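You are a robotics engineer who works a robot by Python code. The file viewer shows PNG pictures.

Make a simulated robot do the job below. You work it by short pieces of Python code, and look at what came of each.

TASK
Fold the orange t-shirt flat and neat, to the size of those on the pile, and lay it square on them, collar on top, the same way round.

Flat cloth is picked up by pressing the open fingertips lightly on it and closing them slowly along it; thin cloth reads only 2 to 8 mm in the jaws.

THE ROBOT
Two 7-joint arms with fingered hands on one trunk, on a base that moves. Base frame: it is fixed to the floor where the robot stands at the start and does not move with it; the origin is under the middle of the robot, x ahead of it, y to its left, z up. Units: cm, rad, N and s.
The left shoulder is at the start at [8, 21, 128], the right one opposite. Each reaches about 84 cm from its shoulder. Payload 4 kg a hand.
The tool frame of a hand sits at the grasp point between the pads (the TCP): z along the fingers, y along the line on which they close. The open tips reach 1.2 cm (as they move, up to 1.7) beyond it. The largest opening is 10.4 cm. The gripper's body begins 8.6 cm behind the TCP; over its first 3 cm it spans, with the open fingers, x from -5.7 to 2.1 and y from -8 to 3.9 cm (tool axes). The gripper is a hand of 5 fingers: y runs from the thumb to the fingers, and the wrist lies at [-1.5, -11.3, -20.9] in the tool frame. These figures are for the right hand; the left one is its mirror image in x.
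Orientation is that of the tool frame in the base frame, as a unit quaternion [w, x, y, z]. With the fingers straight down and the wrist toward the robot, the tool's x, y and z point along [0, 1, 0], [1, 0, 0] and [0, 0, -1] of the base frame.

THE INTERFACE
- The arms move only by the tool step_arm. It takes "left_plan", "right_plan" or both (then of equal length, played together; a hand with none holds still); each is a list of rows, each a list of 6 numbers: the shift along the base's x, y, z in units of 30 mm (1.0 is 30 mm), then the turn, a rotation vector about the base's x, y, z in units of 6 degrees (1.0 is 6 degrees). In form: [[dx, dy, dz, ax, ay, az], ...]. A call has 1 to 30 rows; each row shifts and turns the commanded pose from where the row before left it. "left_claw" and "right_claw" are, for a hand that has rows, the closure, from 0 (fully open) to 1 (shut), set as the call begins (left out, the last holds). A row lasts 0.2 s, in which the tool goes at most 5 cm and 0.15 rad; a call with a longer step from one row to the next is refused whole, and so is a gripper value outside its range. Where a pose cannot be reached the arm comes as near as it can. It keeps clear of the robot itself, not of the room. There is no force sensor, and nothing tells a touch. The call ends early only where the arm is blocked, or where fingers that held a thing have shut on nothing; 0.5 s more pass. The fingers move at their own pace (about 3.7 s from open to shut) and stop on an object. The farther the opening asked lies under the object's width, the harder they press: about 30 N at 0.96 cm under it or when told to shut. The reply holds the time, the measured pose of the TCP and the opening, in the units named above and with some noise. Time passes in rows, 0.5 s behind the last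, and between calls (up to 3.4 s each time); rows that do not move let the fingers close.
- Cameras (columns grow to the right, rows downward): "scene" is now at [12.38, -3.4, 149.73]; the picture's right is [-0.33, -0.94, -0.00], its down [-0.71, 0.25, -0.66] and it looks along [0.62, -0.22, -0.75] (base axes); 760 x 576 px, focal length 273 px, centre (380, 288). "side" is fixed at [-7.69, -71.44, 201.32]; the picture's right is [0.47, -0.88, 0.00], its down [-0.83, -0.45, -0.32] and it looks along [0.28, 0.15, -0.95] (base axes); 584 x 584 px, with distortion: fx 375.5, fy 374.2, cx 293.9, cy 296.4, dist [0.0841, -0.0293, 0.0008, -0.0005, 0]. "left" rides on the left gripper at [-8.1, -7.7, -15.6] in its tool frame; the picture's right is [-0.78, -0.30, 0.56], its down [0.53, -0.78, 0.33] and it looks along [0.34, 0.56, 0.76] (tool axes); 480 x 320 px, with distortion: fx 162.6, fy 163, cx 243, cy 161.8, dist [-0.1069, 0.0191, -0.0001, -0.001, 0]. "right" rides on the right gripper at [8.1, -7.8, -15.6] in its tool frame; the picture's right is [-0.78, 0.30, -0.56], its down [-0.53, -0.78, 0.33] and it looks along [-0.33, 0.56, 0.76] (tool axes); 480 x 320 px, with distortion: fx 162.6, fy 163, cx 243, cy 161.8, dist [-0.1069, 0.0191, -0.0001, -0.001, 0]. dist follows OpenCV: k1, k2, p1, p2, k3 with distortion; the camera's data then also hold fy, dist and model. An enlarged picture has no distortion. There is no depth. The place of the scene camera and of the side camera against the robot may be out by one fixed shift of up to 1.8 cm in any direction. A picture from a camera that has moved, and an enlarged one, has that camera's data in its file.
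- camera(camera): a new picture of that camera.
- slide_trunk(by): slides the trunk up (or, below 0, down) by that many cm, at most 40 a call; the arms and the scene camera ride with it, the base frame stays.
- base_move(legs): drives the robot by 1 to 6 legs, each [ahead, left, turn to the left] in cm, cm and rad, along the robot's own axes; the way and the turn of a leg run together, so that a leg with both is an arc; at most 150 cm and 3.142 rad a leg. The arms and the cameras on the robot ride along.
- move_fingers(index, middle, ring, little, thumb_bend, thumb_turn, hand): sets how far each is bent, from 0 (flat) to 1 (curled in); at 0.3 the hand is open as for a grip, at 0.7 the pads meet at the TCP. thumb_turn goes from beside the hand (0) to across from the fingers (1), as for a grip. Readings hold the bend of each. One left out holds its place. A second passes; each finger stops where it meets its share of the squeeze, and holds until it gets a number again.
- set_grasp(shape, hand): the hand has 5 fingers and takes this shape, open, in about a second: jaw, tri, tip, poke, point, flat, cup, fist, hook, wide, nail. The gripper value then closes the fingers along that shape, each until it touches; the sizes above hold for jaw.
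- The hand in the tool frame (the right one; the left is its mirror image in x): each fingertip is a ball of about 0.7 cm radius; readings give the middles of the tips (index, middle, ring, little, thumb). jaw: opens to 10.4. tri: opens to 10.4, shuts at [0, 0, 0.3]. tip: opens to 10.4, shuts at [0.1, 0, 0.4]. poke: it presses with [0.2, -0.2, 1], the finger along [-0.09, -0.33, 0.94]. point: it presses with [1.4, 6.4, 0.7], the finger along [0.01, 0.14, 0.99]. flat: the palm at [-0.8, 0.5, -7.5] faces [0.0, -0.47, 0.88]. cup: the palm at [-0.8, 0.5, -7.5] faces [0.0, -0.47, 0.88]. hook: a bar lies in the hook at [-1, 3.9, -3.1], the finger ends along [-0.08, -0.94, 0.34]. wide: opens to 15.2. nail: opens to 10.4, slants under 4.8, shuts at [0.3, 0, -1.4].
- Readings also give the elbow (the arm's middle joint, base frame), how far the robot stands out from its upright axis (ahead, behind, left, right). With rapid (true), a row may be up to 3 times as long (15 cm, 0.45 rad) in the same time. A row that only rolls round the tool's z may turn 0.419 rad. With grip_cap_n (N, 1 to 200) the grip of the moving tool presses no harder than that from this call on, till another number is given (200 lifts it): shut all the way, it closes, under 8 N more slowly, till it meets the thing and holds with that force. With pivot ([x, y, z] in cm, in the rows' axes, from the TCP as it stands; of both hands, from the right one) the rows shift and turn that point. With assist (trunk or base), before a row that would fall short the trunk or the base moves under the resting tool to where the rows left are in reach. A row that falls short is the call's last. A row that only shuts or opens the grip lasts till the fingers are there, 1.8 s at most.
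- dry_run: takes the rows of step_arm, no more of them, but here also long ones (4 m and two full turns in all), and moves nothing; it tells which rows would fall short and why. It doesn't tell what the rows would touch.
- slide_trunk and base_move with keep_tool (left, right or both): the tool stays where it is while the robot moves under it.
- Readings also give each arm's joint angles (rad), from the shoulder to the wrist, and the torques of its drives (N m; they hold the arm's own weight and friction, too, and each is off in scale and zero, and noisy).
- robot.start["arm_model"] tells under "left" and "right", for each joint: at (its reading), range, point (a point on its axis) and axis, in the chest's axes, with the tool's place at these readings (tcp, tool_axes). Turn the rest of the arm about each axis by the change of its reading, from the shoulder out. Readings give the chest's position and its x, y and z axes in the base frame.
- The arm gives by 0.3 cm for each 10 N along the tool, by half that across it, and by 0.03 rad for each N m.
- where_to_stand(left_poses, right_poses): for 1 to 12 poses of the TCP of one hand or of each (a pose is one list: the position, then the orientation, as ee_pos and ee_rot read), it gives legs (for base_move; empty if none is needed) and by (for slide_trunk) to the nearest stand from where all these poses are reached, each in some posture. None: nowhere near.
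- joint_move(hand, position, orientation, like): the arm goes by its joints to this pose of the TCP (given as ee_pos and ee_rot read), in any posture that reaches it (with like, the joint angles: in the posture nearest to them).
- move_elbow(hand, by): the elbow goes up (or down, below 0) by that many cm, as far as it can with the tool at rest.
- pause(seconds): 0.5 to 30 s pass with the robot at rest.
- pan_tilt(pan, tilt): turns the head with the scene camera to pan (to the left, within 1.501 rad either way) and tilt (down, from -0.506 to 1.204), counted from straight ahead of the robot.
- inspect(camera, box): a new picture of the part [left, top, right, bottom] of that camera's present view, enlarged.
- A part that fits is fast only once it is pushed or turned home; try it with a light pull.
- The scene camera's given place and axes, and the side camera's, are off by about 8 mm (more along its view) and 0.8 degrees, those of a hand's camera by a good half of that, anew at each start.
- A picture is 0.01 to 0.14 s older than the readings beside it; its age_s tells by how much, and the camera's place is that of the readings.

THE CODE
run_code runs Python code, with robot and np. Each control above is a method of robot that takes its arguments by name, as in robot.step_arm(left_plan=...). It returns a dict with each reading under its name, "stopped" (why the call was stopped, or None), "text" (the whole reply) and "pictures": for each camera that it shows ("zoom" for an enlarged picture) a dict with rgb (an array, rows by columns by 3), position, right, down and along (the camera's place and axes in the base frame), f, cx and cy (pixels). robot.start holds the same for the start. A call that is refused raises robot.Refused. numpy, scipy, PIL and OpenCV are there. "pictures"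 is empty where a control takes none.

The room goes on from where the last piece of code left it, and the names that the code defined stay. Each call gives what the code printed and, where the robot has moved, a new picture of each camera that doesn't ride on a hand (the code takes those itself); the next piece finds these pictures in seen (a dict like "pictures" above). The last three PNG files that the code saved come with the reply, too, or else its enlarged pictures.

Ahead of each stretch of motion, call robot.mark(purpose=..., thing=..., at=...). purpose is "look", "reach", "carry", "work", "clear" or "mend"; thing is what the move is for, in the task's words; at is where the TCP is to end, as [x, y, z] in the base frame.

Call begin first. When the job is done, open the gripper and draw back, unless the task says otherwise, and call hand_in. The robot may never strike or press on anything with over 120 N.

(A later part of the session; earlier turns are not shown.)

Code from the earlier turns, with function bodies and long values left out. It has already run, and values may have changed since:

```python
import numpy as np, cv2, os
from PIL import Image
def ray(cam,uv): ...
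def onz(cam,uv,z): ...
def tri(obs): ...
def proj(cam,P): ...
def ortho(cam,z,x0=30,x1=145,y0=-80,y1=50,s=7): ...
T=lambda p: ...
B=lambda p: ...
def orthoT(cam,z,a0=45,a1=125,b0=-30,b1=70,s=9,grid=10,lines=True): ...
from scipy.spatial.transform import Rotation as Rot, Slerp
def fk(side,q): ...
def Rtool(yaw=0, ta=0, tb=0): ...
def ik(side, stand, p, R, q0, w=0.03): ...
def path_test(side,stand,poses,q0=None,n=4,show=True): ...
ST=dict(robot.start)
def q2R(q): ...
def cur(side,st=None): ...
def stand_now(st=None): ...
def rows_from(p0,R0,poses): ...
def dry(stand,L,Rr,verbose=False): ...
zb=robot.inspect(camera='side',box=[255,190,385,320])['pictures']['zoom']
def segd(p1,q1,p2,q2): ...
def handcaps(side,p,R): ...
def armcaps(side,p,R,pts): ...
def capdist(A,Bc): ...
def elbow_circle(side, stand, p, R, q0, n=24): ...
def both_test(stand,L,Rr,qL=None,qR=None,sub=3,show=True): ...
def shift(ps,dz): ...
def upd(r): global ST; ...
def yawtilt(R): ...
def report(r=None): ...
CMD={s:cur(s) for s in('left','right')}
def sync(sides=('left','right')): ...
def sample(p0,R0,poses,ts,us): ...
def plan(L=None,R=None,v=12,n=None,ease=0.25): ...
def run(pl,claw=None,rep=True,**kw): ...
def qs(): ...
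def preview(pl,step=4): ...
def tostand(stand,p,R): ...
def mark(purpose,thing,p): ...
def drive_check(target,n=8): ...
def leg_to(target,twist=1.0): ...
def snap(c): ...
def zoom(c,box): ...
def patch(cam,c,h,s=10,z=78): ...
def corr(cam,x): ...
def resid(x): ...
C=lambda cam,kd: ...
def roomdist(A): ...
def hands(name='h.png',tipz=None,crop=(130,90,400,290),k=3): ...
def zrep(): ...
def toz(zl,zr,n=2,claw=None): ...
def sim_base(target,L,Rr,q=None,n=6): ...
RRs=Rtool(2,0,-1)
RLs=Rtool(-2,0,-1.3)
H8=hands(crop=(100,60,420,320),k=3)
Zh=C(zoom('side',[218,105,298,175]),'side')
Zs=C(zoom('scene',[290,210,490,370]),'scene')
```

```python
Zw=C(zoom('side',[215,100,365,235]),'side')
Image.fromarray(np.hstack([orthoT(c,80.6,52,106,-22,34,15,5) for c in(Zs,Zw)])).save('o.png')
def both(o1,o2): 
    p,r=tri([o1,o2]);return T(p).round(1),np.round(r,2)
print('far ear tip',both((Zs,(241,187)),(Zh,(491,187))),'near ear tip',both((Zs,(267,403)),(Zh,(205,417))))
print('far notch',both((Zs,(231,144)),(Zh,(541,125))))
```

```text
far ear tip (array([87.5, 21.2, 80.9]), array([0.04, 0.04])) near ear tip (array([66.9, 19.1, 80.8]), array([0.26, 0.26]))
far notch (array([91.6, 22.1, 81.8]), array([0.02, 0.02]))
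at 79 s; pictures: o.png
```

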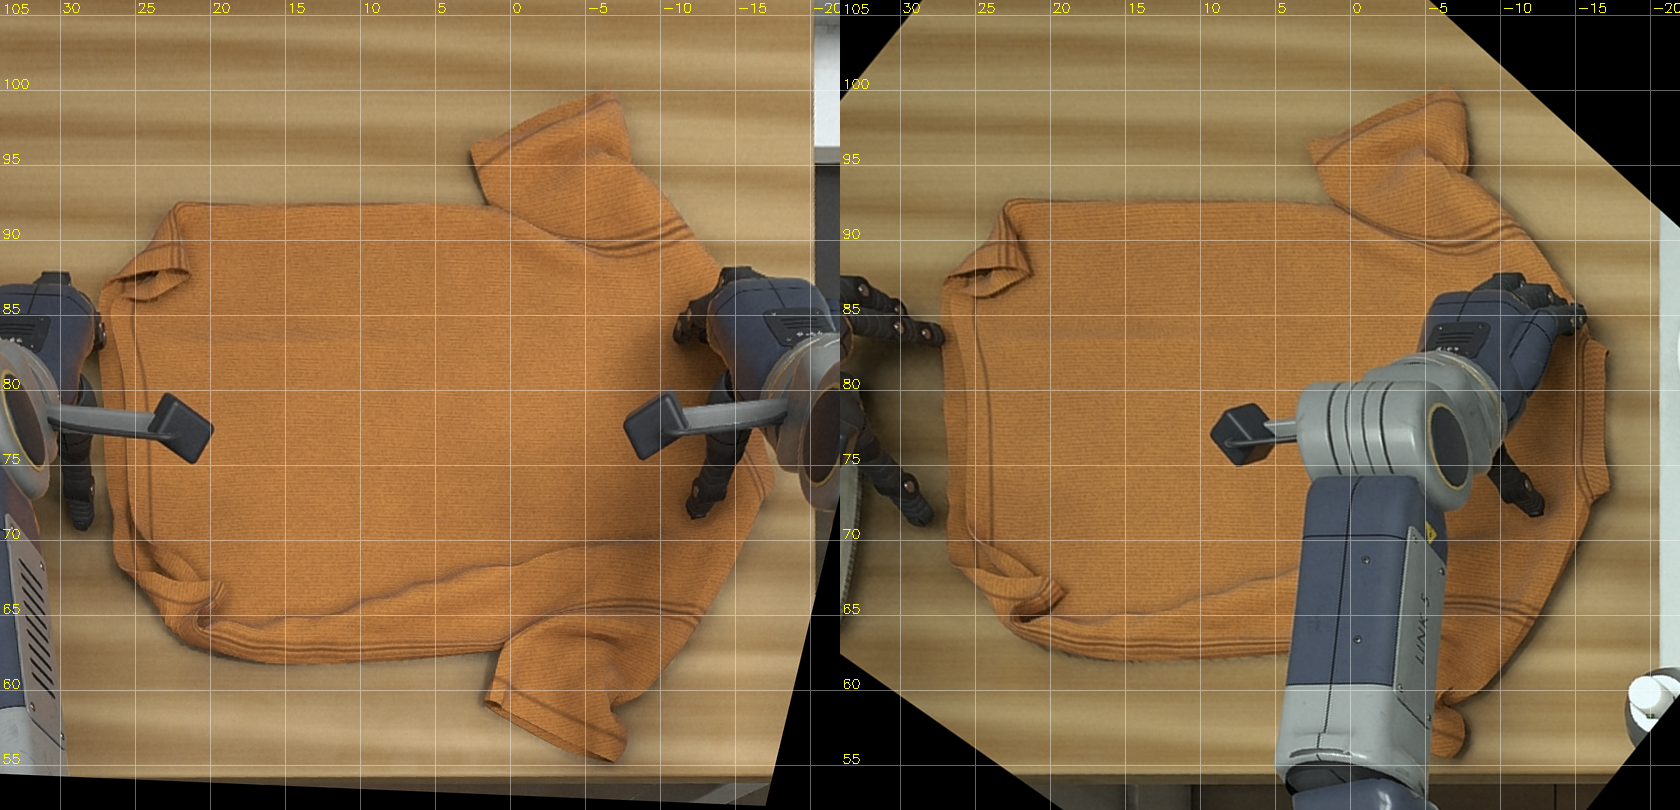

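```python
Rf=Rtool(36);yv=Rf[:,1];xv=Rf[:,0]
tip=np.array([87.5,21.2,0]);p0=tip-yv*(1.7+1.1)-xv*0.2
pl=plan([((78.5,27.5,84.5),Rtool(4)),(p0+[0,0,85],Rf),(p0+[0,0,82.3],Rf)],None,v=7)
preview(pl)
both_test(stand_now(),[(p0+yv*5+[0,0,81.3],Rf)],[CMD['right']],*qs());
mark('mend','folded corner of the orange t-shirt',p0+[0,0,81.3])
r=run(pl,claw=0.93);print(ST['left_fingertips'])
H8=hands(tipz=80.5,crop=(130,90,400,290),k=3)
```

```text
L [78. 28. 84.] e0.0 elb [ 37.  23. 108.] 23 upper-wall | R [ 78. -12.  81.] e0.0 elb [ 36. -15. 106.] 7 palm-counter | self 18 cam-cam q6 -0.8 -0.7
L [80. 25. 85.] e0.0 elb [ 40.  18. 111.] 23 upper-wall | R [ 78. -12.  81.] e0.0 elb [ 36. -15. 106.] 7 palm-counter | self 15 cam-cam q6 -0.7 -0.7
L [84. 21. 85.] e0.0 elb [ 44.  17. 113.] 23 upper-wall | R [ 78. -12.  81.] e0.0 elb [ 36. -15. 106.] 7 palm-counter | self 13 cam-cam q6 -0.8 -0.7
L [85. 19. 85.] e0.0 elb [ 46.  17. 114.] 23 upper-wall | R [ 78. -12.  81.] e0.0 elb [ 36. -15. 106.] 7 palm-counter | self 12 wrist-cam q6 -0.9 -0.7
L [85. 19. 82.] e0.0 elb [ 47.  18. 113.] 23 upper-wall | R [ 78. -12.  81.] e0.0 elb [ 36. -15. 106.] 7 palm-counter | self 11 wrist-cam q6 -0.8 -0.7
20 rows: every row is in reach
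L [89. 22. 81.] e0.0 elb [ 52.  22. 114.] 23 upper-wall | R [ 78. -12.  81.] e0.0 elb [ 36. -15. 106.] 7 palm-counter | self 15 wrist-cam q6 -0.8 -0.7
left [85.34 19.36 82.24] yaw/tilt 36.1 0.3 gap 0.59 elbow [ 47.  16. 114.] q [-0.94  0.82  1.37  0.73 -1.56 -0.77  1.16] room 23 upper-wall
right [ 77.71 -12.24  81.2 ] yaw/tilt 2.0 0.8 gap 9.07 elbow [ 36. -15. 106.] q [ 1.32  0.28 -1.41  1.31  0.3  -0.71 -0.02] room 7 palm-counter
stand [ 28.1  14.3  -0.  135.1] self 11 wrist-cam t 85.4
[[-0.65, 1.0, 0.36], [1.1, 1.0, 0.36], [2.75, 1.04, 0.07], [4.36, 1.37, -1.19], [0.03, -1.16, 0.28]]
at 86 s; pictures: scene, side, h.png
```

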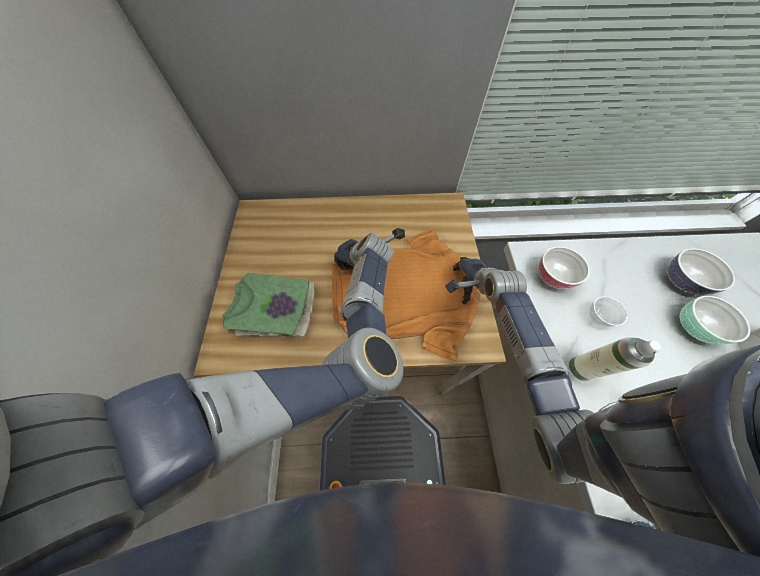

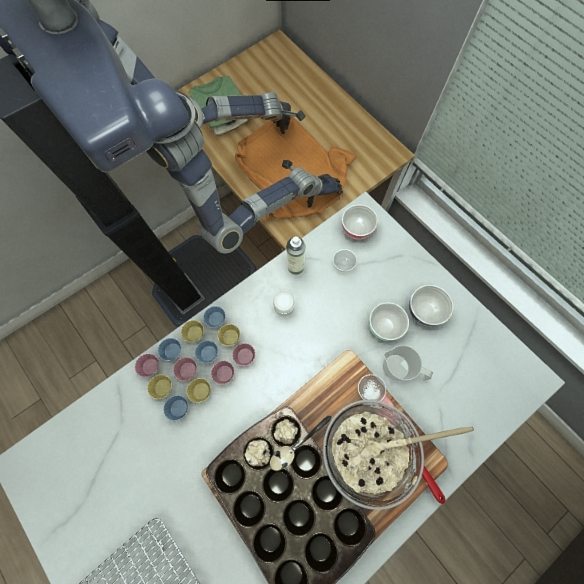

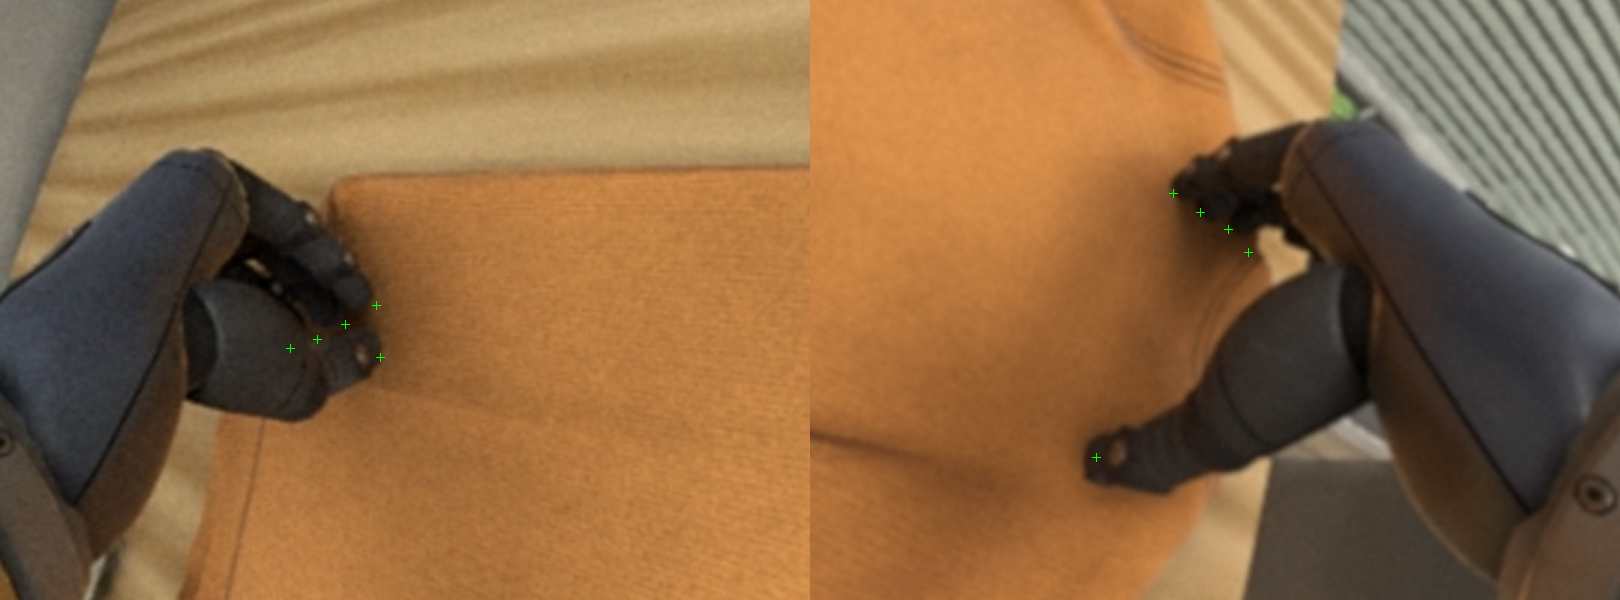

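```python
def pitch(R,deg): return R@Rot.from_euler('x',deg,degrees=True).as_matrix()  # about tool x; + puts the fingers' side down
Rf2=pitch(Rf,-0.9)
r=run(plan([(p0+[0,0,81.2],Rf2)],None,n=2),rep=False);zrep()
r=run(plan([(p0+yv*4.7+[0,0,81.15],Rf2)],None,n=17,ease=0.03),claw=0.0,rep=False);zrep()
H8=hands(crop=(130,90,400,290),k=3)
Zh=C(zoom('side',[235,95,315,165]),'side');Image.fromarray(Zh['rgb']).save('z.png')
```

```text
left cmd [85.35 19.39 81.2 ] meas [85.29 19.34 81.34] dz 0.14 gap 0.59 tq [0.26, 9.85, -2.31, 2.42, -0.51, 0.16, 0.0] tipz [0.36, 0.32, 0.07, -1.19, 0.28]
right cmd [ 77.6  -12.3   81.05] meas [ 77.67 -12.24  81.25] dz 0.20 gap 9.14 tq [-0.22, 6.84, 2.17, 4.83, -0.05, 0.3, 0.09] tipz [0.28, 0.44, 0.05, -1.78, 0.22]
left cmd [89.15 22.15 81.15] meas [89.1  22.02 81.19] dz 0.04 gap 9.41 tq [-0.43, 11.56, -1.85, 3.63, -0.64, 0.23, 0.02] tipz [0.31, 0.42, 0.05, -1.88, 0.15]
right cmd [ 77.6  -12.3   81.05] meas [ 77.69 -12.3   81.22] dz 0.17 gap 9.11 tq [-0.15, 5.42, 1.52, 5.38, -0.04, 0.38, 0.01] tipz [0.28, 0.44, 0.05, -1.78, 0.22]
at 93 s; pictures: scene, side, h.png, z.png
```

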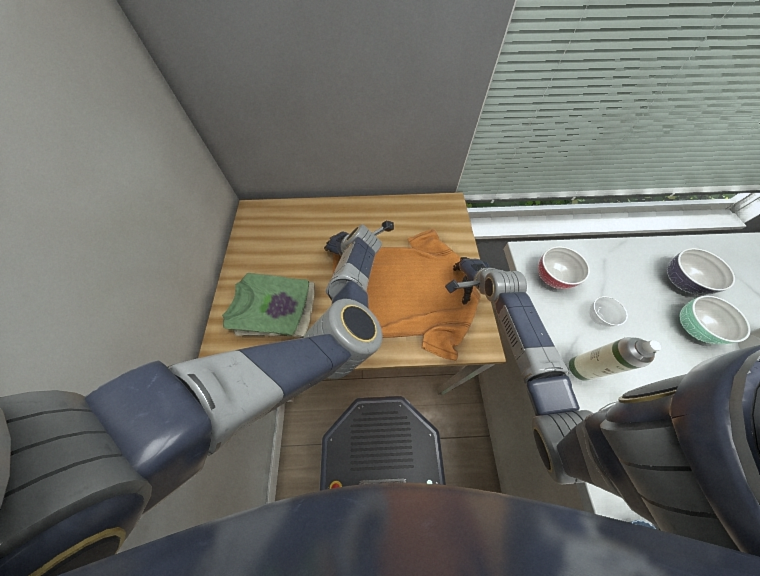

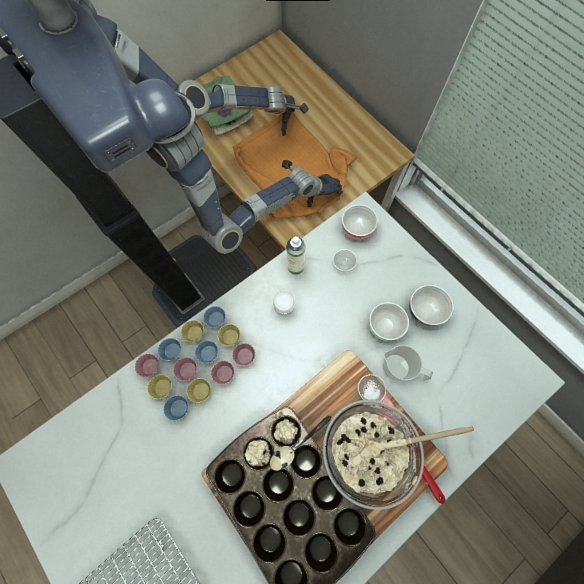

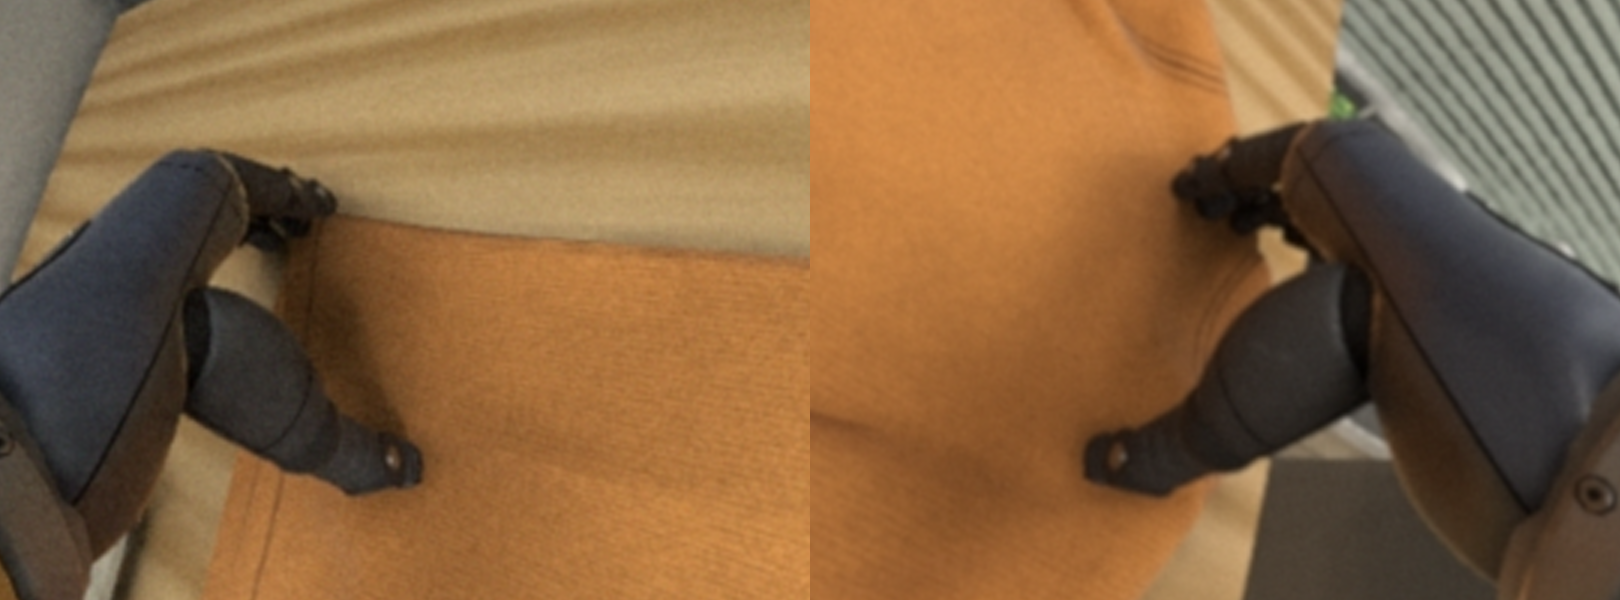

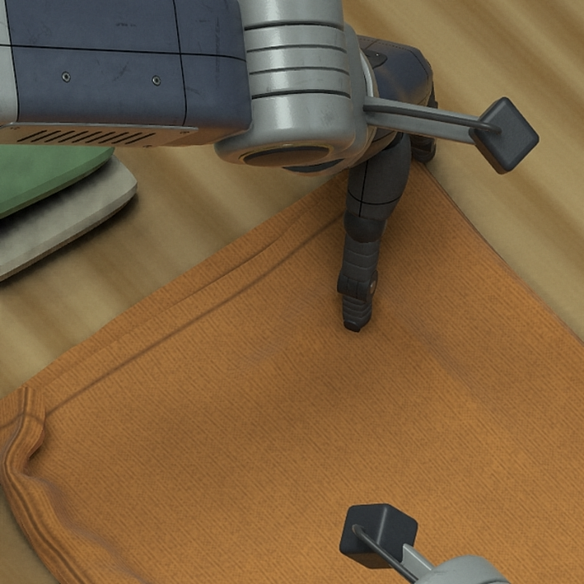

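```python
Zw=C(zoom('side',[215,100,365,235]),'side');Zs=C(zoom('scene',[290,210,490,370]),'scene')
Zh=C(zoom('side',[222,125,292,195]),'side');Image.fromarray(Zh['rgb']).save('z.png')
Image.fromarray(np.hstack([orthoT(c,80.6,52,106,-22,34,15,5) for c in(Zs,Zw)])).save('o.png')
```

```text
at 95 s; pictures: z.png, o.png
```

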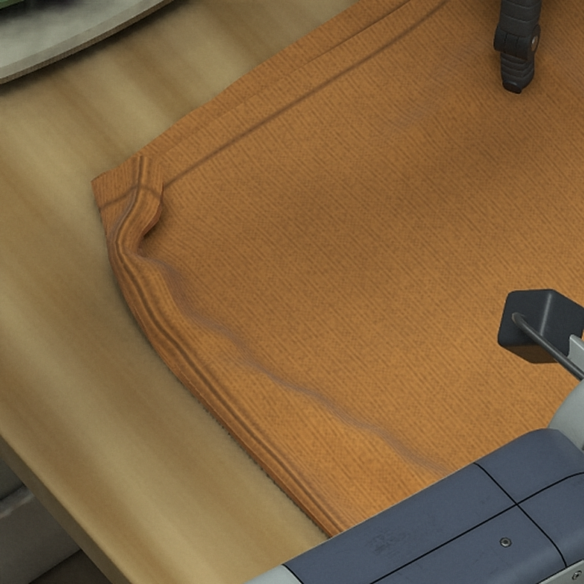

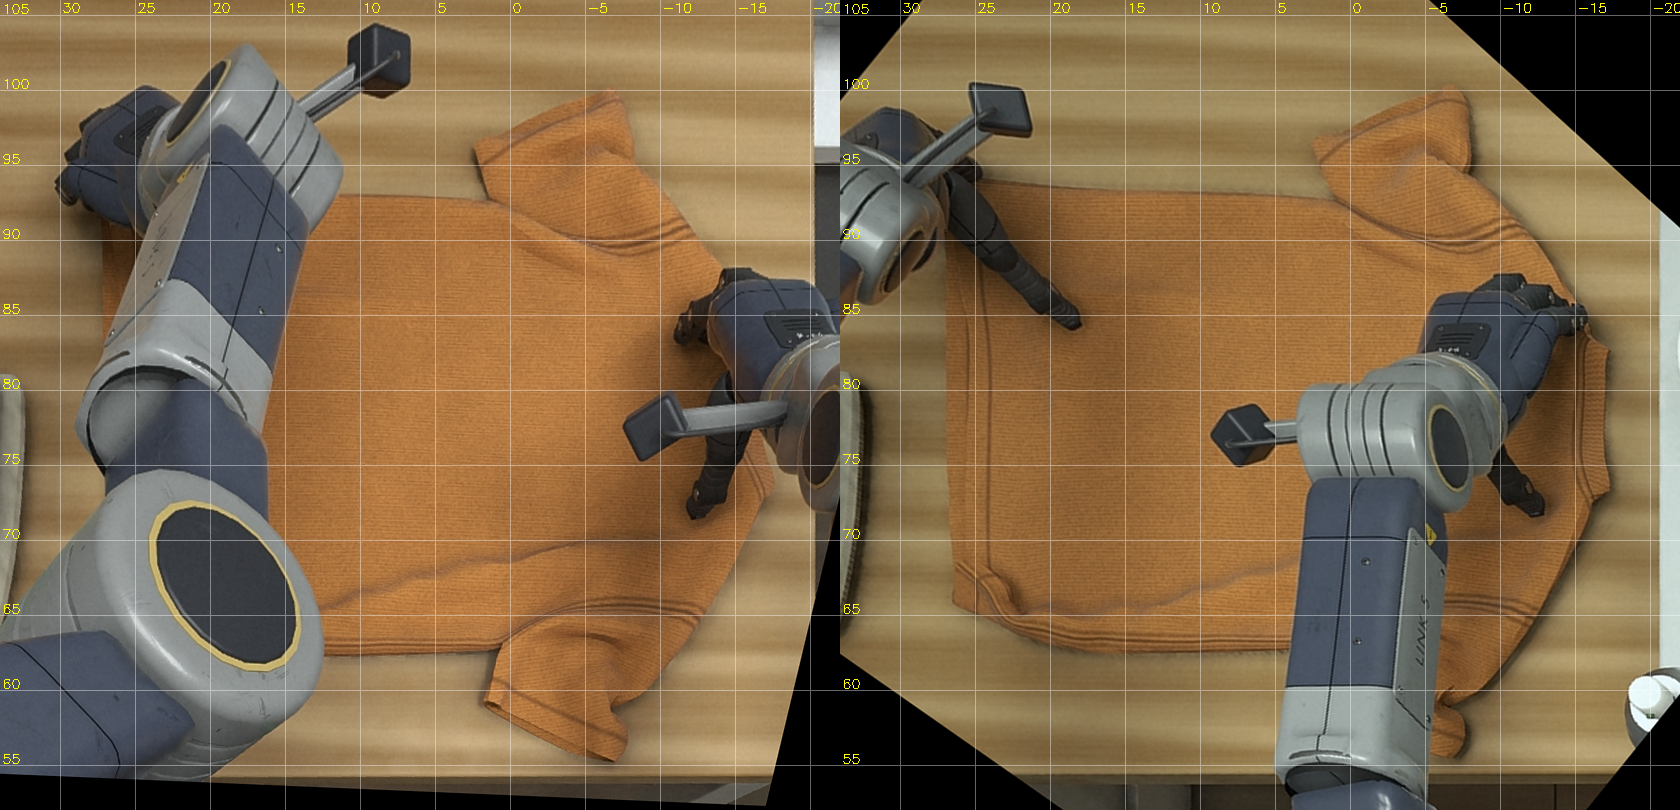

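```python
for yl,yr in[(-15,12),(-30,25)]:
    Lw=[CMD['left'],((80,23,85),Rtool(10)),((70.6,24,84),Rtool(yl)),((70.6,24,81.2),Rtool(yl)),((66,25,81.2),Rtool(yl)),((62,25,84),Rtool(yl)),((62,25,81.2),Rtool(yl)),((57,25,83),Rtool(yl,0,10)),((63,25,88),Rtool(yl,0,25)),((70,25,83),Rtool(yl,0,40))]
    Rw=[CMD['right'],((76,-8,85),Rtool(5)),((68.5,4,84),Rtool(yr)),((68.5,4,81.2),Rtool(yr)),((66,3.5,81.2),Rtool(yr)),((57.5,-5,84),Rtool(yr)),((57.5,-5,81.2),Rtool(yr)),((49,-5,83),Rtool(yr,0,10)),((63,-5,95),Rtool(yr,0,25)),((78,-5,83),Rtool(yr,0,40))]
    print(yl,yr);q=both_test(stand_now(),Lw,Rw,*qs());print(np.round(q,2))
    print(dry(None,Lw[1:],Rw[1:]).split('\nleft fingertips')[0])
```

```text
-15 12
L [89. 22. 81.] e0.0 elb [ 52.  20. 115.] 23 upper-wall | R [ 78. -12.  81.] e0.0 elb [ 36. -15. 106.] 7 palm-counter | self 15 wrist-cam q6 -0.7 -0.7
L [80. 23. 85.] e0.0 elb [ 39.  19. 110.] 23 upper-wall | R [76. -8. 85.] e0.0 elb [ 35. -13. 106.] 11 palm-counter | self 9 cam-cam q6 -0.7 -0.9
L [71. 24. 84.] e0.0 elb [ 34.  44. 106.] 14 upper-wall | R [68.  4. 84.] e0.0 elb [ 33. -17. 107.] 13 upper-counter | self 2 cam-cam q6 -0.8 -0.8
L [71. 24. 81.] e0.0 elb [ 34.  44. 106.] 15 upper-wall | R [68.  4. 81.] e0.0 elb [ 33. -17. 107.] 13 upper-counter | self 2 cam-cam q6 -0.8 -0.8
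L [66. 25. 81.] e0.0 elb [ 33.  49. 108.] 10 upper-wall | R [66.  4. 81.] e0.0 elb [ 33. -19. 108.] 13 upper-counter | self 3 cam-cam q6 -0.7 -0.8
L [62. 25. 84.] e0.0 elb [ 32.  51. 110.] 7 upper-wall | R [58. -5. 84.] e2.9 elb [ 30. -29. 116.] 8 fore-can | self 12 cam-cam q6 -0.8 -0.7
L [62. 25. 81.] e0.0 elb [ 32.  51. 110.] 8 upper-wall | R [58. -5. 81.] e3.3 elb [ 30. -28. 115.] 8 fore-can | self 12 cam-cam q6 -0.7 -0.6
L [57. 25. 83.] e0.0 elb [ 32.  52. 111.] 6 upper-wall | R [49. -5. 83.] e5.7 elb [ 29. -29. 117.] 8 fore-can | self 13 cam-cam q6 -0.9 -0.9
L [63. 25. 88.] e0.0 elb [ 34.  37. 105.] 21 upper-wall | R [63. -5. 95.] e0.0 elb [ 42. -31. 119.] 5 fore-can | self 13 cam-cam q6 -1.5 -1.3
L [70. 25. 83.] e0.0 elb [ 46.  25. 109.] 23 upper-wall | R [78. -5. 83.] e0.0 elb [ 57. -19. 118.] 10 upper-can | self 14 cam-cam q6 -1.5 -1.2
[[-0.72  0.54  1.    1.08 -0.31 -1.5  -0.35]
 [ 0.43  0.96 -1.51  0.65  1.28 -1.16  0.07]]
every row is in reach
-30 25
L [89. 22. 81.] e0.0 elb [ 52.  20. 115.] 23 upper-wall | R [ 78. -12.  81.] e0.0 elb [ 36. -15. 106.] 7 palm-counter | self 15 wrist-cam q6 -0.7 -0.7
L [80. 23. 85.] e0.0 elb [ 39.  19. 110.] 23 upper-wall | R [76. -8. 85.] e0.0 elb [ 35. -13. 106.] 11 palm-counter | self 9 cam-cam q6 -0.7 -0.9
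L [71. 24. 84.] e0.0 elb [ 34.  43. 106.] 15 upper-wall | R [68.  4. 84.] e0.0 elb [ 29.   3. 107.] 20 wrist-counter | self 7 cam-cam q6 -0.8 -0.9
L [71. 24. 81.] e0.0 elb [ 34.  43. 106.] 16 upper-wall | R [68.  4. 81.] e0.0 elb [ 30.   3. 107.] 19 wrist-counter | self 7 cam-cam q6 -0.7 -0.8
L [66. 25. 81.] e0.0 elb [ 32.  48. 108.] 10 upper-wall | R [66.  4. 81.] e0.0 elb [ 28.   5. 108.] 18 wrist-counter | self 9 cam-cam q6 -0.7 -0.8
L [62. 25. 84.] e0.0 elb [ 30.  51. 110.] 8 upper-wall | R [58. -5. 84.] e0.0 elb [ 25.   7. 111.] 10 wrist-can | self 17 cam-cam q6 -0.7 -1.1
L [62. 25. 81.] e0.0 elb [ 30.  50. 110.] 8 upper-wall | R [58. -5. 81.] e0.0 elb [ 25.   7. 110.] 10 wrist-can | self 17 cam-cam q6 -0.6 -1.0
L [57. 25. 83.] e0.0 elb [ 30.  52. 111.] 7 upper-wall | R [49. -5. 83.] e0.0 elb [ 23.  10. 113.] 11 wrist-can | self 18 cam-cam q6 -0.8 -1.2
L [63. 25. 88.] e0.0 elb [ 34.  35. 105.] 23 upper-wall | R [63. -5. 95.] e0.0 elb [ 36.  -8. 105.] 15 fore-can | self 18 cam-cam q6 -1.5 -1.8
L [70. 25. 83.] e0.0 elb [ 47.  26. 109.] 23 upper-wall | R [78. -5. 83.] e0.0 elb [ 55. -12. 113.] 12 upper-can | self 18 cam-cam q6 -1.5 -1.4
[[-0.6   0.56  0.97  1.   -0.19 -1.55 -0.63]
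 [ 0.25  0.78 -0.52  0.53  0.64 -1.36 -0.39]]
every row is in reach
at 99 s; pictures: scene, side
```

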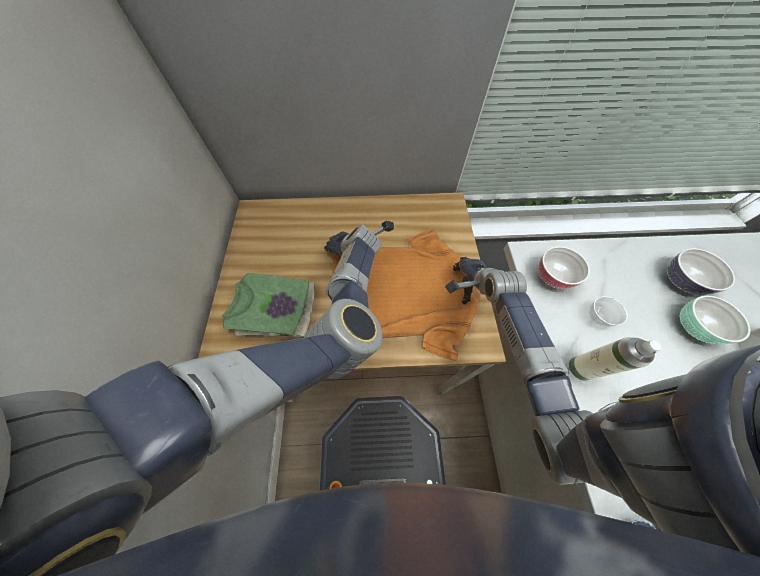

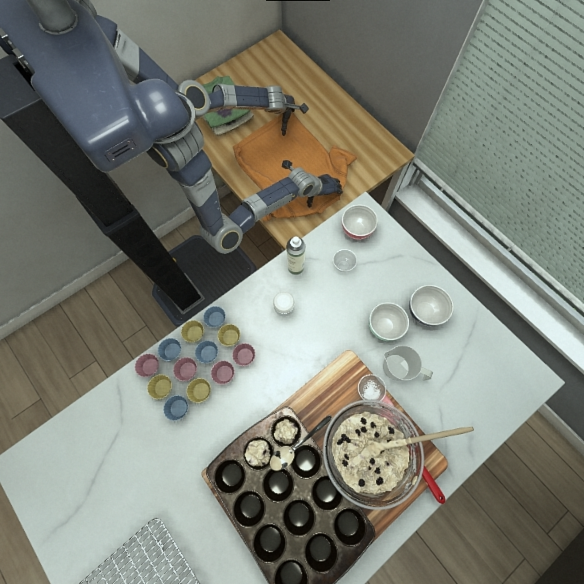

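```python
mark('reach','far hem corner and far sleeve of the orange t-shirt',(96.6,-4.2,81.2))
pl=plan([((89.5,22.5,83.2),Rtool(32)),((91,24.5,85),Rtool(0))],[((77.8,-12,83.3),Rtool(3)),((88,-7,85.5),Rtool(12))],v=8)
r=run(pl,claw=0.79,rep=False)
r=upd(robot.slide_trunk(by=-9,keep_tool='both'));sync();report(r)
pl=plan([((91.9,24.6,83),Rtool(-2))],[((96.6,-4.2,83.3),Rtool(18))],v=10);preview(pl)
r=run(pl);print(ST['left_fingertips'],ST['right_fingertips'])
H9=hands(tipz=80.5,crop=(150,110,370,270),k=4)
Zw=C(zoom('side',[215,100,365,235]),'side');Zs=C(zoom('scene',[280,190,500,370]),'scene')
Image.fromarray(np.hstack([orthoT(c,80.6,60,106,-22,34,15,5) for c in(Zs,Zw)])).save('o.png')
```

```text
left [91.07 24.38 85.08] yaw/tilt 0.1 0.1 gap 2.05 elbow [ 52.  14. 111.] q [-0.83  1.05  1.55  1.13 -0.8  -0.78 -0.48] room 23 upper-wall
right [88.06 -7.   85.52] yaw/tilt 11.7 0.2 gap 2.05 elbow [ 49. -22. 104.] q [ 0.76  0.76 -1.2   1.3   0.58 -0.97  0.18] room 1 upper-can
stand [ 28.1  14.3  -0.  126.1] self 11 cam-cam t 104.6
L [92. 25. 84.] e0.0 elb [ 53.  16. 111.] 23 upper-wall | R [93. -5. 84.] e0.0 elb [ 54. -20. 106.] 4 upper-can | self 10 cam-cam q6 -0.7 -0.8
L [92. 25. 83.] e0.0 elb [ 53.  16. 111.] 23 upper-wall | R [97. -4. 83.] e0.0 elb [ 58. -17. 108.] 8 upper-can | self 10 cam-cam q6 -0.7 -0.7
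7 rows: every row is in reach
left [91.86 24.63 82.93] yaw/tilt -1.5 0.3 gap 2.05 elbow [ 53.  16. 110.] q [-0.78  1.02  1.54  1.04 -0.77 -0.73 -0.5 ] room 23 upper-wall
right [96.57 -4.15 83.15] yaw/tilt 18.2 0.5 gap 2.05 elbow [ 58. -18. 108.] q [ 0.39  0.96 -1.07  0.73  0.88 -0.76 -0.1 ] room 8 upper-can
stand [ 28.1  14.3  -0.  126.1] self 10 cam-cam t 106.4
[[-0.52, 1.68, 0.41], [1.2, 1.81, 0.45], [2.74, 1.88, 0.04], [4.34, 2.11, -1.18], [0.01, -1.8, 0.32]] [[0.62, 1.7, 0.4], [-1.07, 1.76, 0.34], [-2.73, 1.88, 0.04], [-4.25, 2.1, -1.14], [-0.07, -1.83, 0.32]]
at 106 s; pictures: scene, side, h.png, o.png
```

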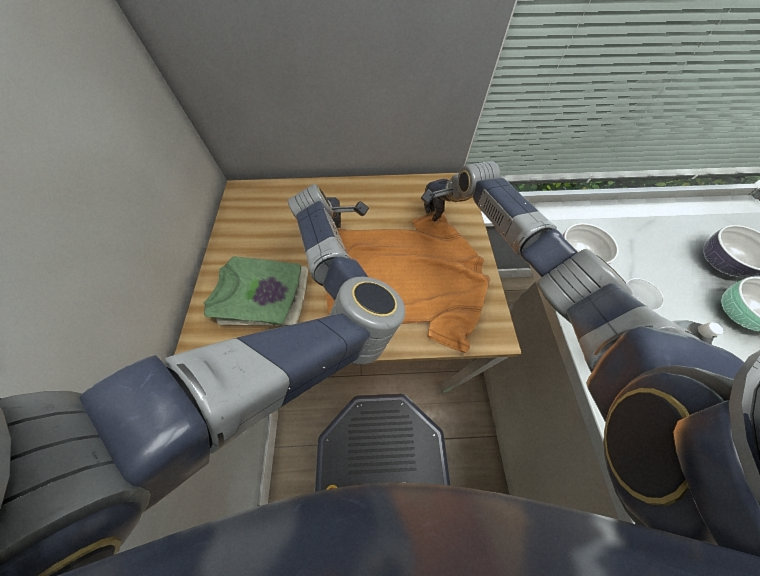

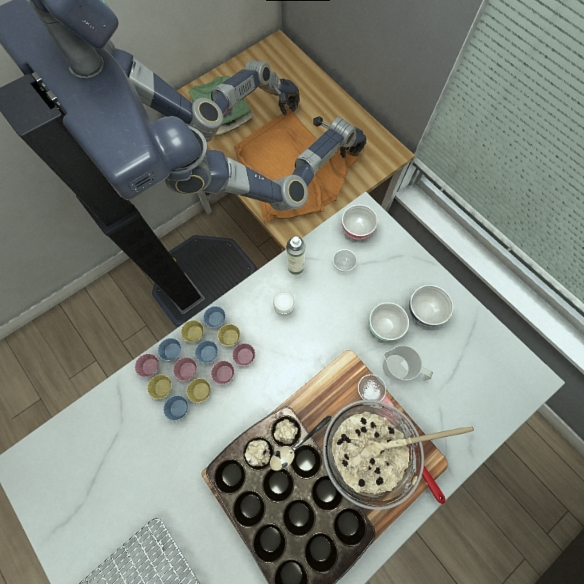

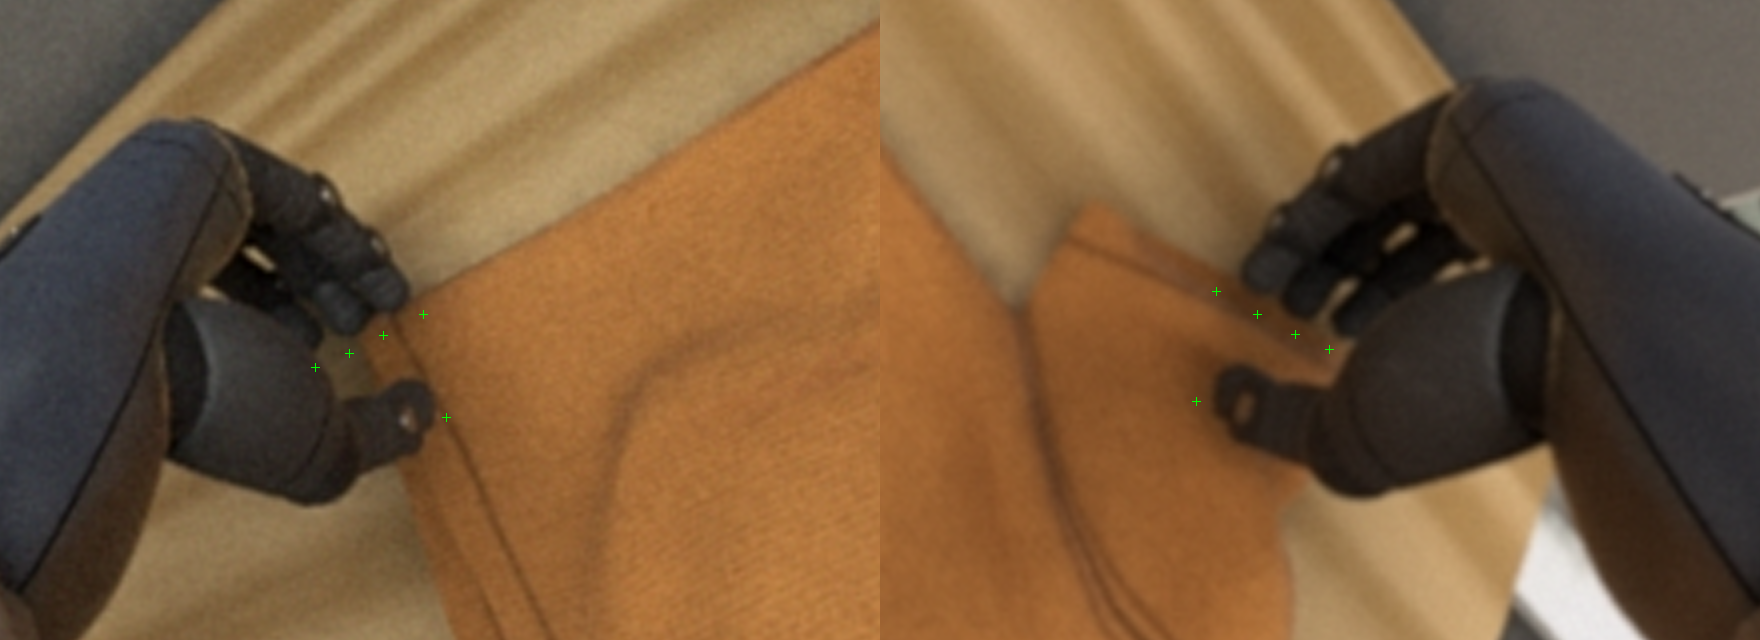

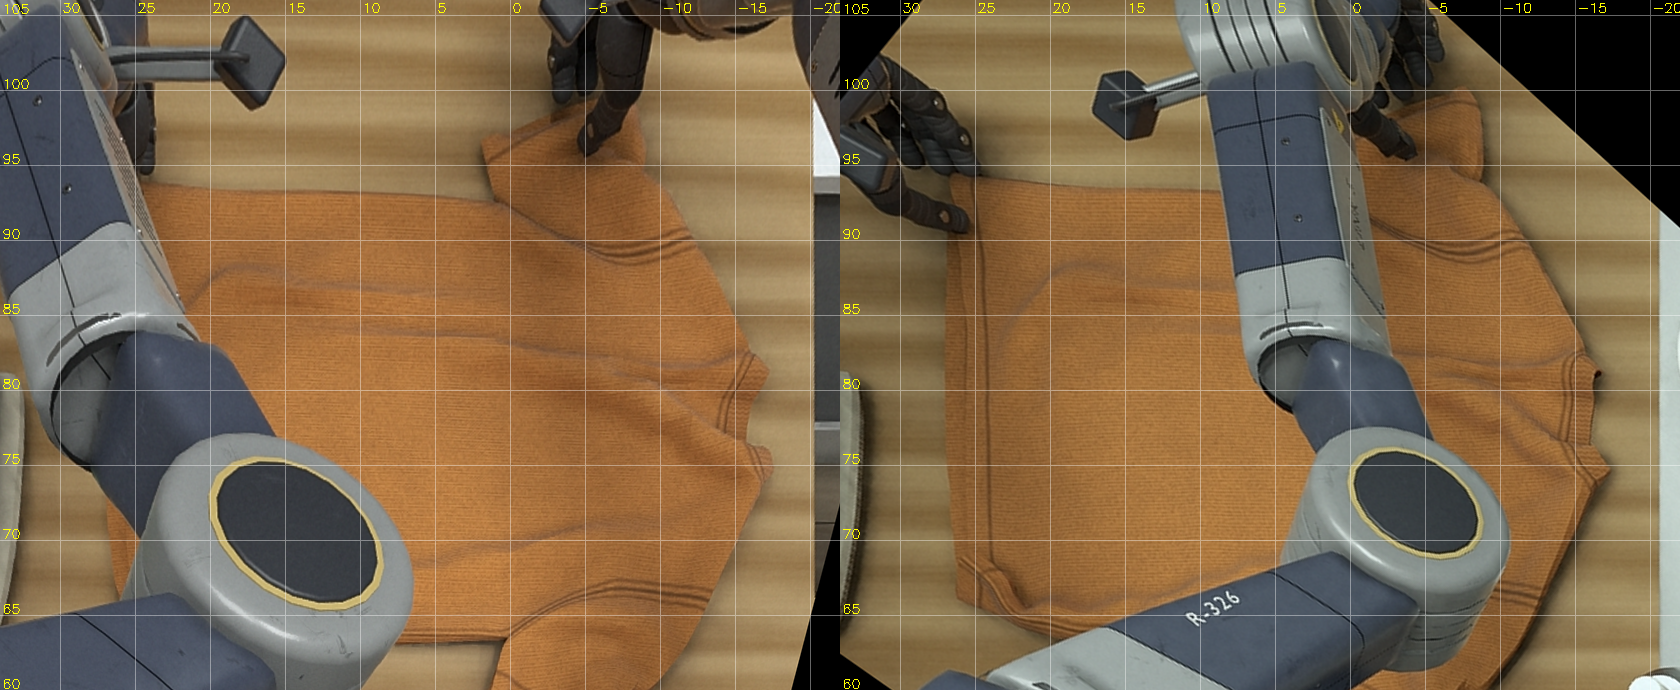

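```python
zc2=zoom('side',[255,190,385,320]);print('can/bowl change',np.abs(zc2['rgb'][200:400,130:240].astype(int)-zb['rgb'][200:400,130:240]).mean())
Image.fromarray(np.hstack([zb['rgb'],zc2['rgb']])).save('z.png')
r=upd(robot.move_elbow(hand='right',by=-3));report(r)
Lw=[CMD['left'],((92.7,24.6,82.3),Rtool(-2,0,-8)),((91,24.6,84),Rtool(-2,0,-15)),((87.5,24.6,85.3),Rtool(-2,0,-25)),((84.8,24.6,84),Rtool(-2,0,-34)),((83,24.6,82.3),Rtool(-2,0,-40))]
Rw=[CMD['right'],((103,-4,83),Rtool(12,0,-18)),((98,-4,90),Rtool(5,0,-22)),((88,-4,93),Rtool(0,0,-28)),((79,-4,88),Rtool(-5,0,-34)),((73.5,-4,82.6),Rtool(-10,0,-40))]
both_test(stand_now(),Lw,Rw,*qs());
```

```text
can/bowl change 5.729621212121212
left [91.87 24.62 82.95] yaw/tilt -1.5 0.3 gap 2.05 elbow [ 53.  16. 110.] q [-0.78  1.02  1.53  1.04 -0.77 -0.73 -0.5 ] room 23 upper-wall
right [96.55 -4.18 83.22] yaw/tilt 18.2 0.5 gap 2.05 elbow [ 56. -14. 105.] q [ 0.29  0.86 -0.67  0.74  0.63 -0.86 -0.23] room 10 upper-can
stand [ 28.1  14.3  -0.  126. ] self 10 cam-cam t 107.6
L [92. 25. 83.] e0.0 elb [ 53.  16. 110.] 23 upper-wall | R [97. -4. 83.] e0.0 elb [ 57. -14. 106.] 11 upper-can | self 10 cam-cam q6 -0.7 -0.8
L [93. 25. 82.] e0.0 elb [ 51.  16. 108.] 23 upper-wall | R [103.  -4.  83.] e0.0 elb [ 57. -12. 105.] 12 wrist-counter | self 10 cam-cam q6 -0.6 -0.4
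L [91. 25. 84.] e0.0 elb [ 47.  16. 106.] 23 upper-wall | R [98. -4. 90.] e0.0 elb [ 51. -12. 100.] 11 upper-counter | self 8 cam-cam q6 -0.6 -0.6
L [88. 25. 85.] e0.0 elb [ 40.  18. 101.] 23 upper-wall | R [88. -4. 93.] e0.0 elb [40. -9. 96.] 12 upper-counter | self 8 cam-cam q6 -0.4 -0.7
L [85. 25. 84.] e0.0 elb [34. 23. 98.] 23 upper-wall | R [79. -4. 88.] e0.0 elb [28. -4. 97.] 15 wrist-counter | self 7 cam-cam q6 -0.2 -0.3
L [83. 25. 82.] e0.0 elb [32. 26. 98.] 23 upper-wall | R [74. -4. 83.] e0.0 elb [ 23.   0. 100.] 14 wrist-counter | self 8 cam-cam q6 0.1 0.1
at 108 s; pictures: scene, side, z.png
```

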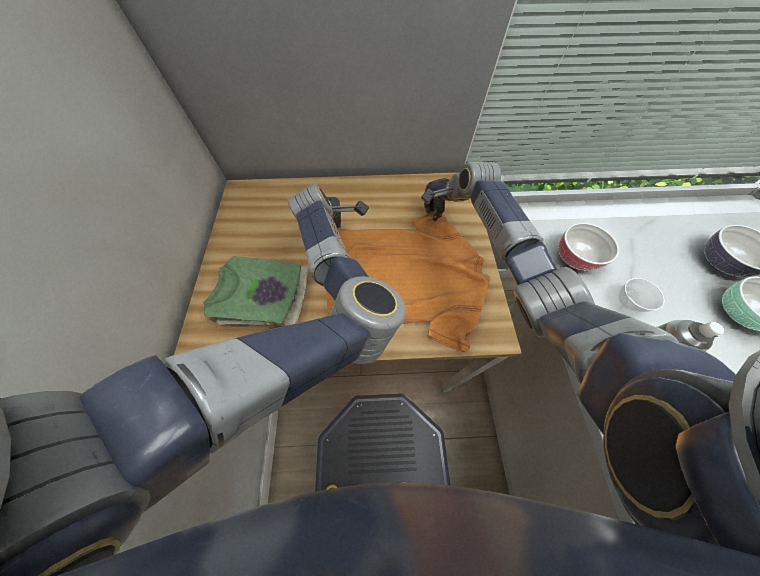

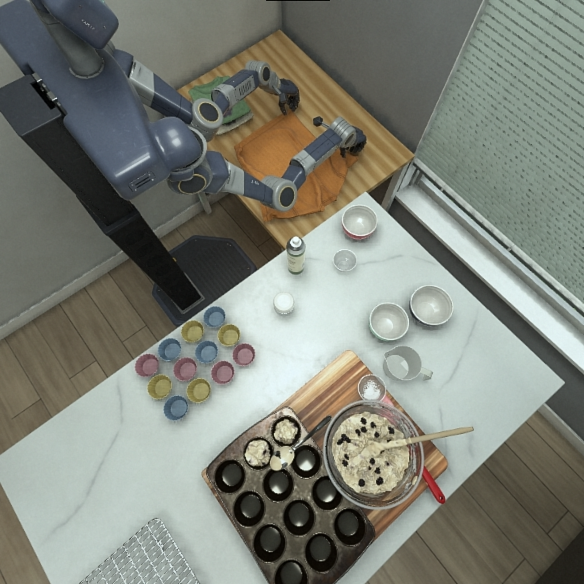

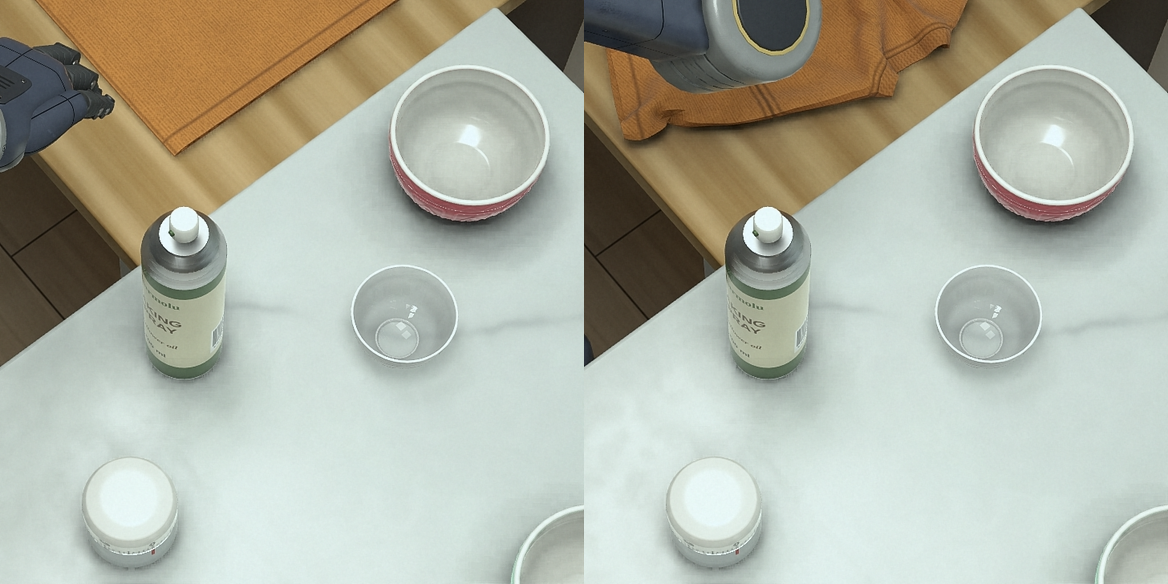

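```python
RL=Rtool(-2);RR=Rtool(18)
r=run(plan([((92.1,24.6,81.15),RL)],[((96.9,-4.1,81.15),RR)],n=4),rep=False);zrep()
pl=plan([((92.1,24.6,81.12),RL)],[((96.9,-4.1,81.12),RR)],n=6)
r=run(pl,claw=1.0,rep=False);zrep();print(ST['left_fingertips'],ST['right_fingertips'])
H9=hands('h0.png',crop=(150,110,370,270),k=4)
mark('work','smooth and fold the far side of the orange t-shirt',(103,-4,83))
r=run(plan([((92.5,24.6,82.2),Rtool(-2,0,-3)),((93.6,24.8,82.5),Rtool(-2,0,-8))],[((97.8,-4.1,82.6),Rtool(17,0,-4)),((103,-4.3,83),Rtool(14,0,-18))],v=5))
H9=hands(crop=(100,60,420,320),k=3)
def omap(name='o.png',z=80.6,rng=(52,108,-22,34),s=15,sb=[215,100,365,235],cb=[280,190,520,370]):
    Zw=C(zoom('side',sb),'side');Zs=C(zoom('scene',cb),'scene')
    Image.fromarray(np.hstack([orthoT(c,z,*rng,s,5) for c in(Zs,Zw)])).save(name);return Zs,Zw
Zs,Zw=omap()
```

```text
left cmd [92.1  24.6  81.15] meas [92.03 24.66 81.27] dz 0.12 gap 2.11 tq [0.31, 10.81, -2.94, 1.88, -0.13, 0.34, 0.01] tipz [0.41, 0.45, 0.04, -1.18, 0.32]
right cmd [96.9  -4.1  81.15] meas [96.88 -4.07 81.41] dz 0.26 gap 2.05 tq [-0.78, 18.25, 1.62, 4.64, 0.07, 0.5, 0.03] tipz [0.4, 0.34, 0.04, -1.14, 0.29]
left cmd [92.1  24.6  81.12] meas [92.06 24.64 81.31] dz 0.19 gap 0.0 tq [-0.06, 10.24, -2.81, 1.92, -0.02, 0.39, -0.03] tipz [0.48, 0.43, 0.03, -1.18, 0.38]
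right cmd [96.9  -4.1  81.12] meas [96.97 -4.12 81.43] dz 0.31 gap 0.0 tq [-1.39, 17.38, 1.4, 4.43, 0.12, 0.4, 0.02] tipz [0.32, 0.53, 0.05, -1.4, 0.27]
[[-0.61, 0.49, 0.48], [1.0, 0.42, 0.43], [2.78, 0.03, 0.03], [4.25, 0.09, -1.18], [-0.05, -0.83, 0.38]] [[0.69, 0.3, 0.32], [-0.96, 0.33, 0.53], [-2.72, -0.08, 0.05], [-4.23, 0.07, -1.4], [0.0, -0.61, 0.27]]
left [93.57 24.83 82.38] yaw/tilt -2.1 8.1 gap 0.0 elbow [ 52.  16. 109.] q [-0.79  0.96  1.53  1.04 -0.57 -0.59 -0.62] room 23 upper-wall
right [103.02  -4.28  82.88] yaw/tilt 15.0 18.0 gap 0.0 elbow [ 57. -13. 105.] q [ 0.22  0.85 -0.63  0.56  0.62 -0.39 -0.27] room 12 wrist-counter
stand [ 28.1  14.3  -0.  126. ] self 10 cam-cam t 114.0
at 114 s; pictures: scene, side, h0.png, h.png, o.png
```

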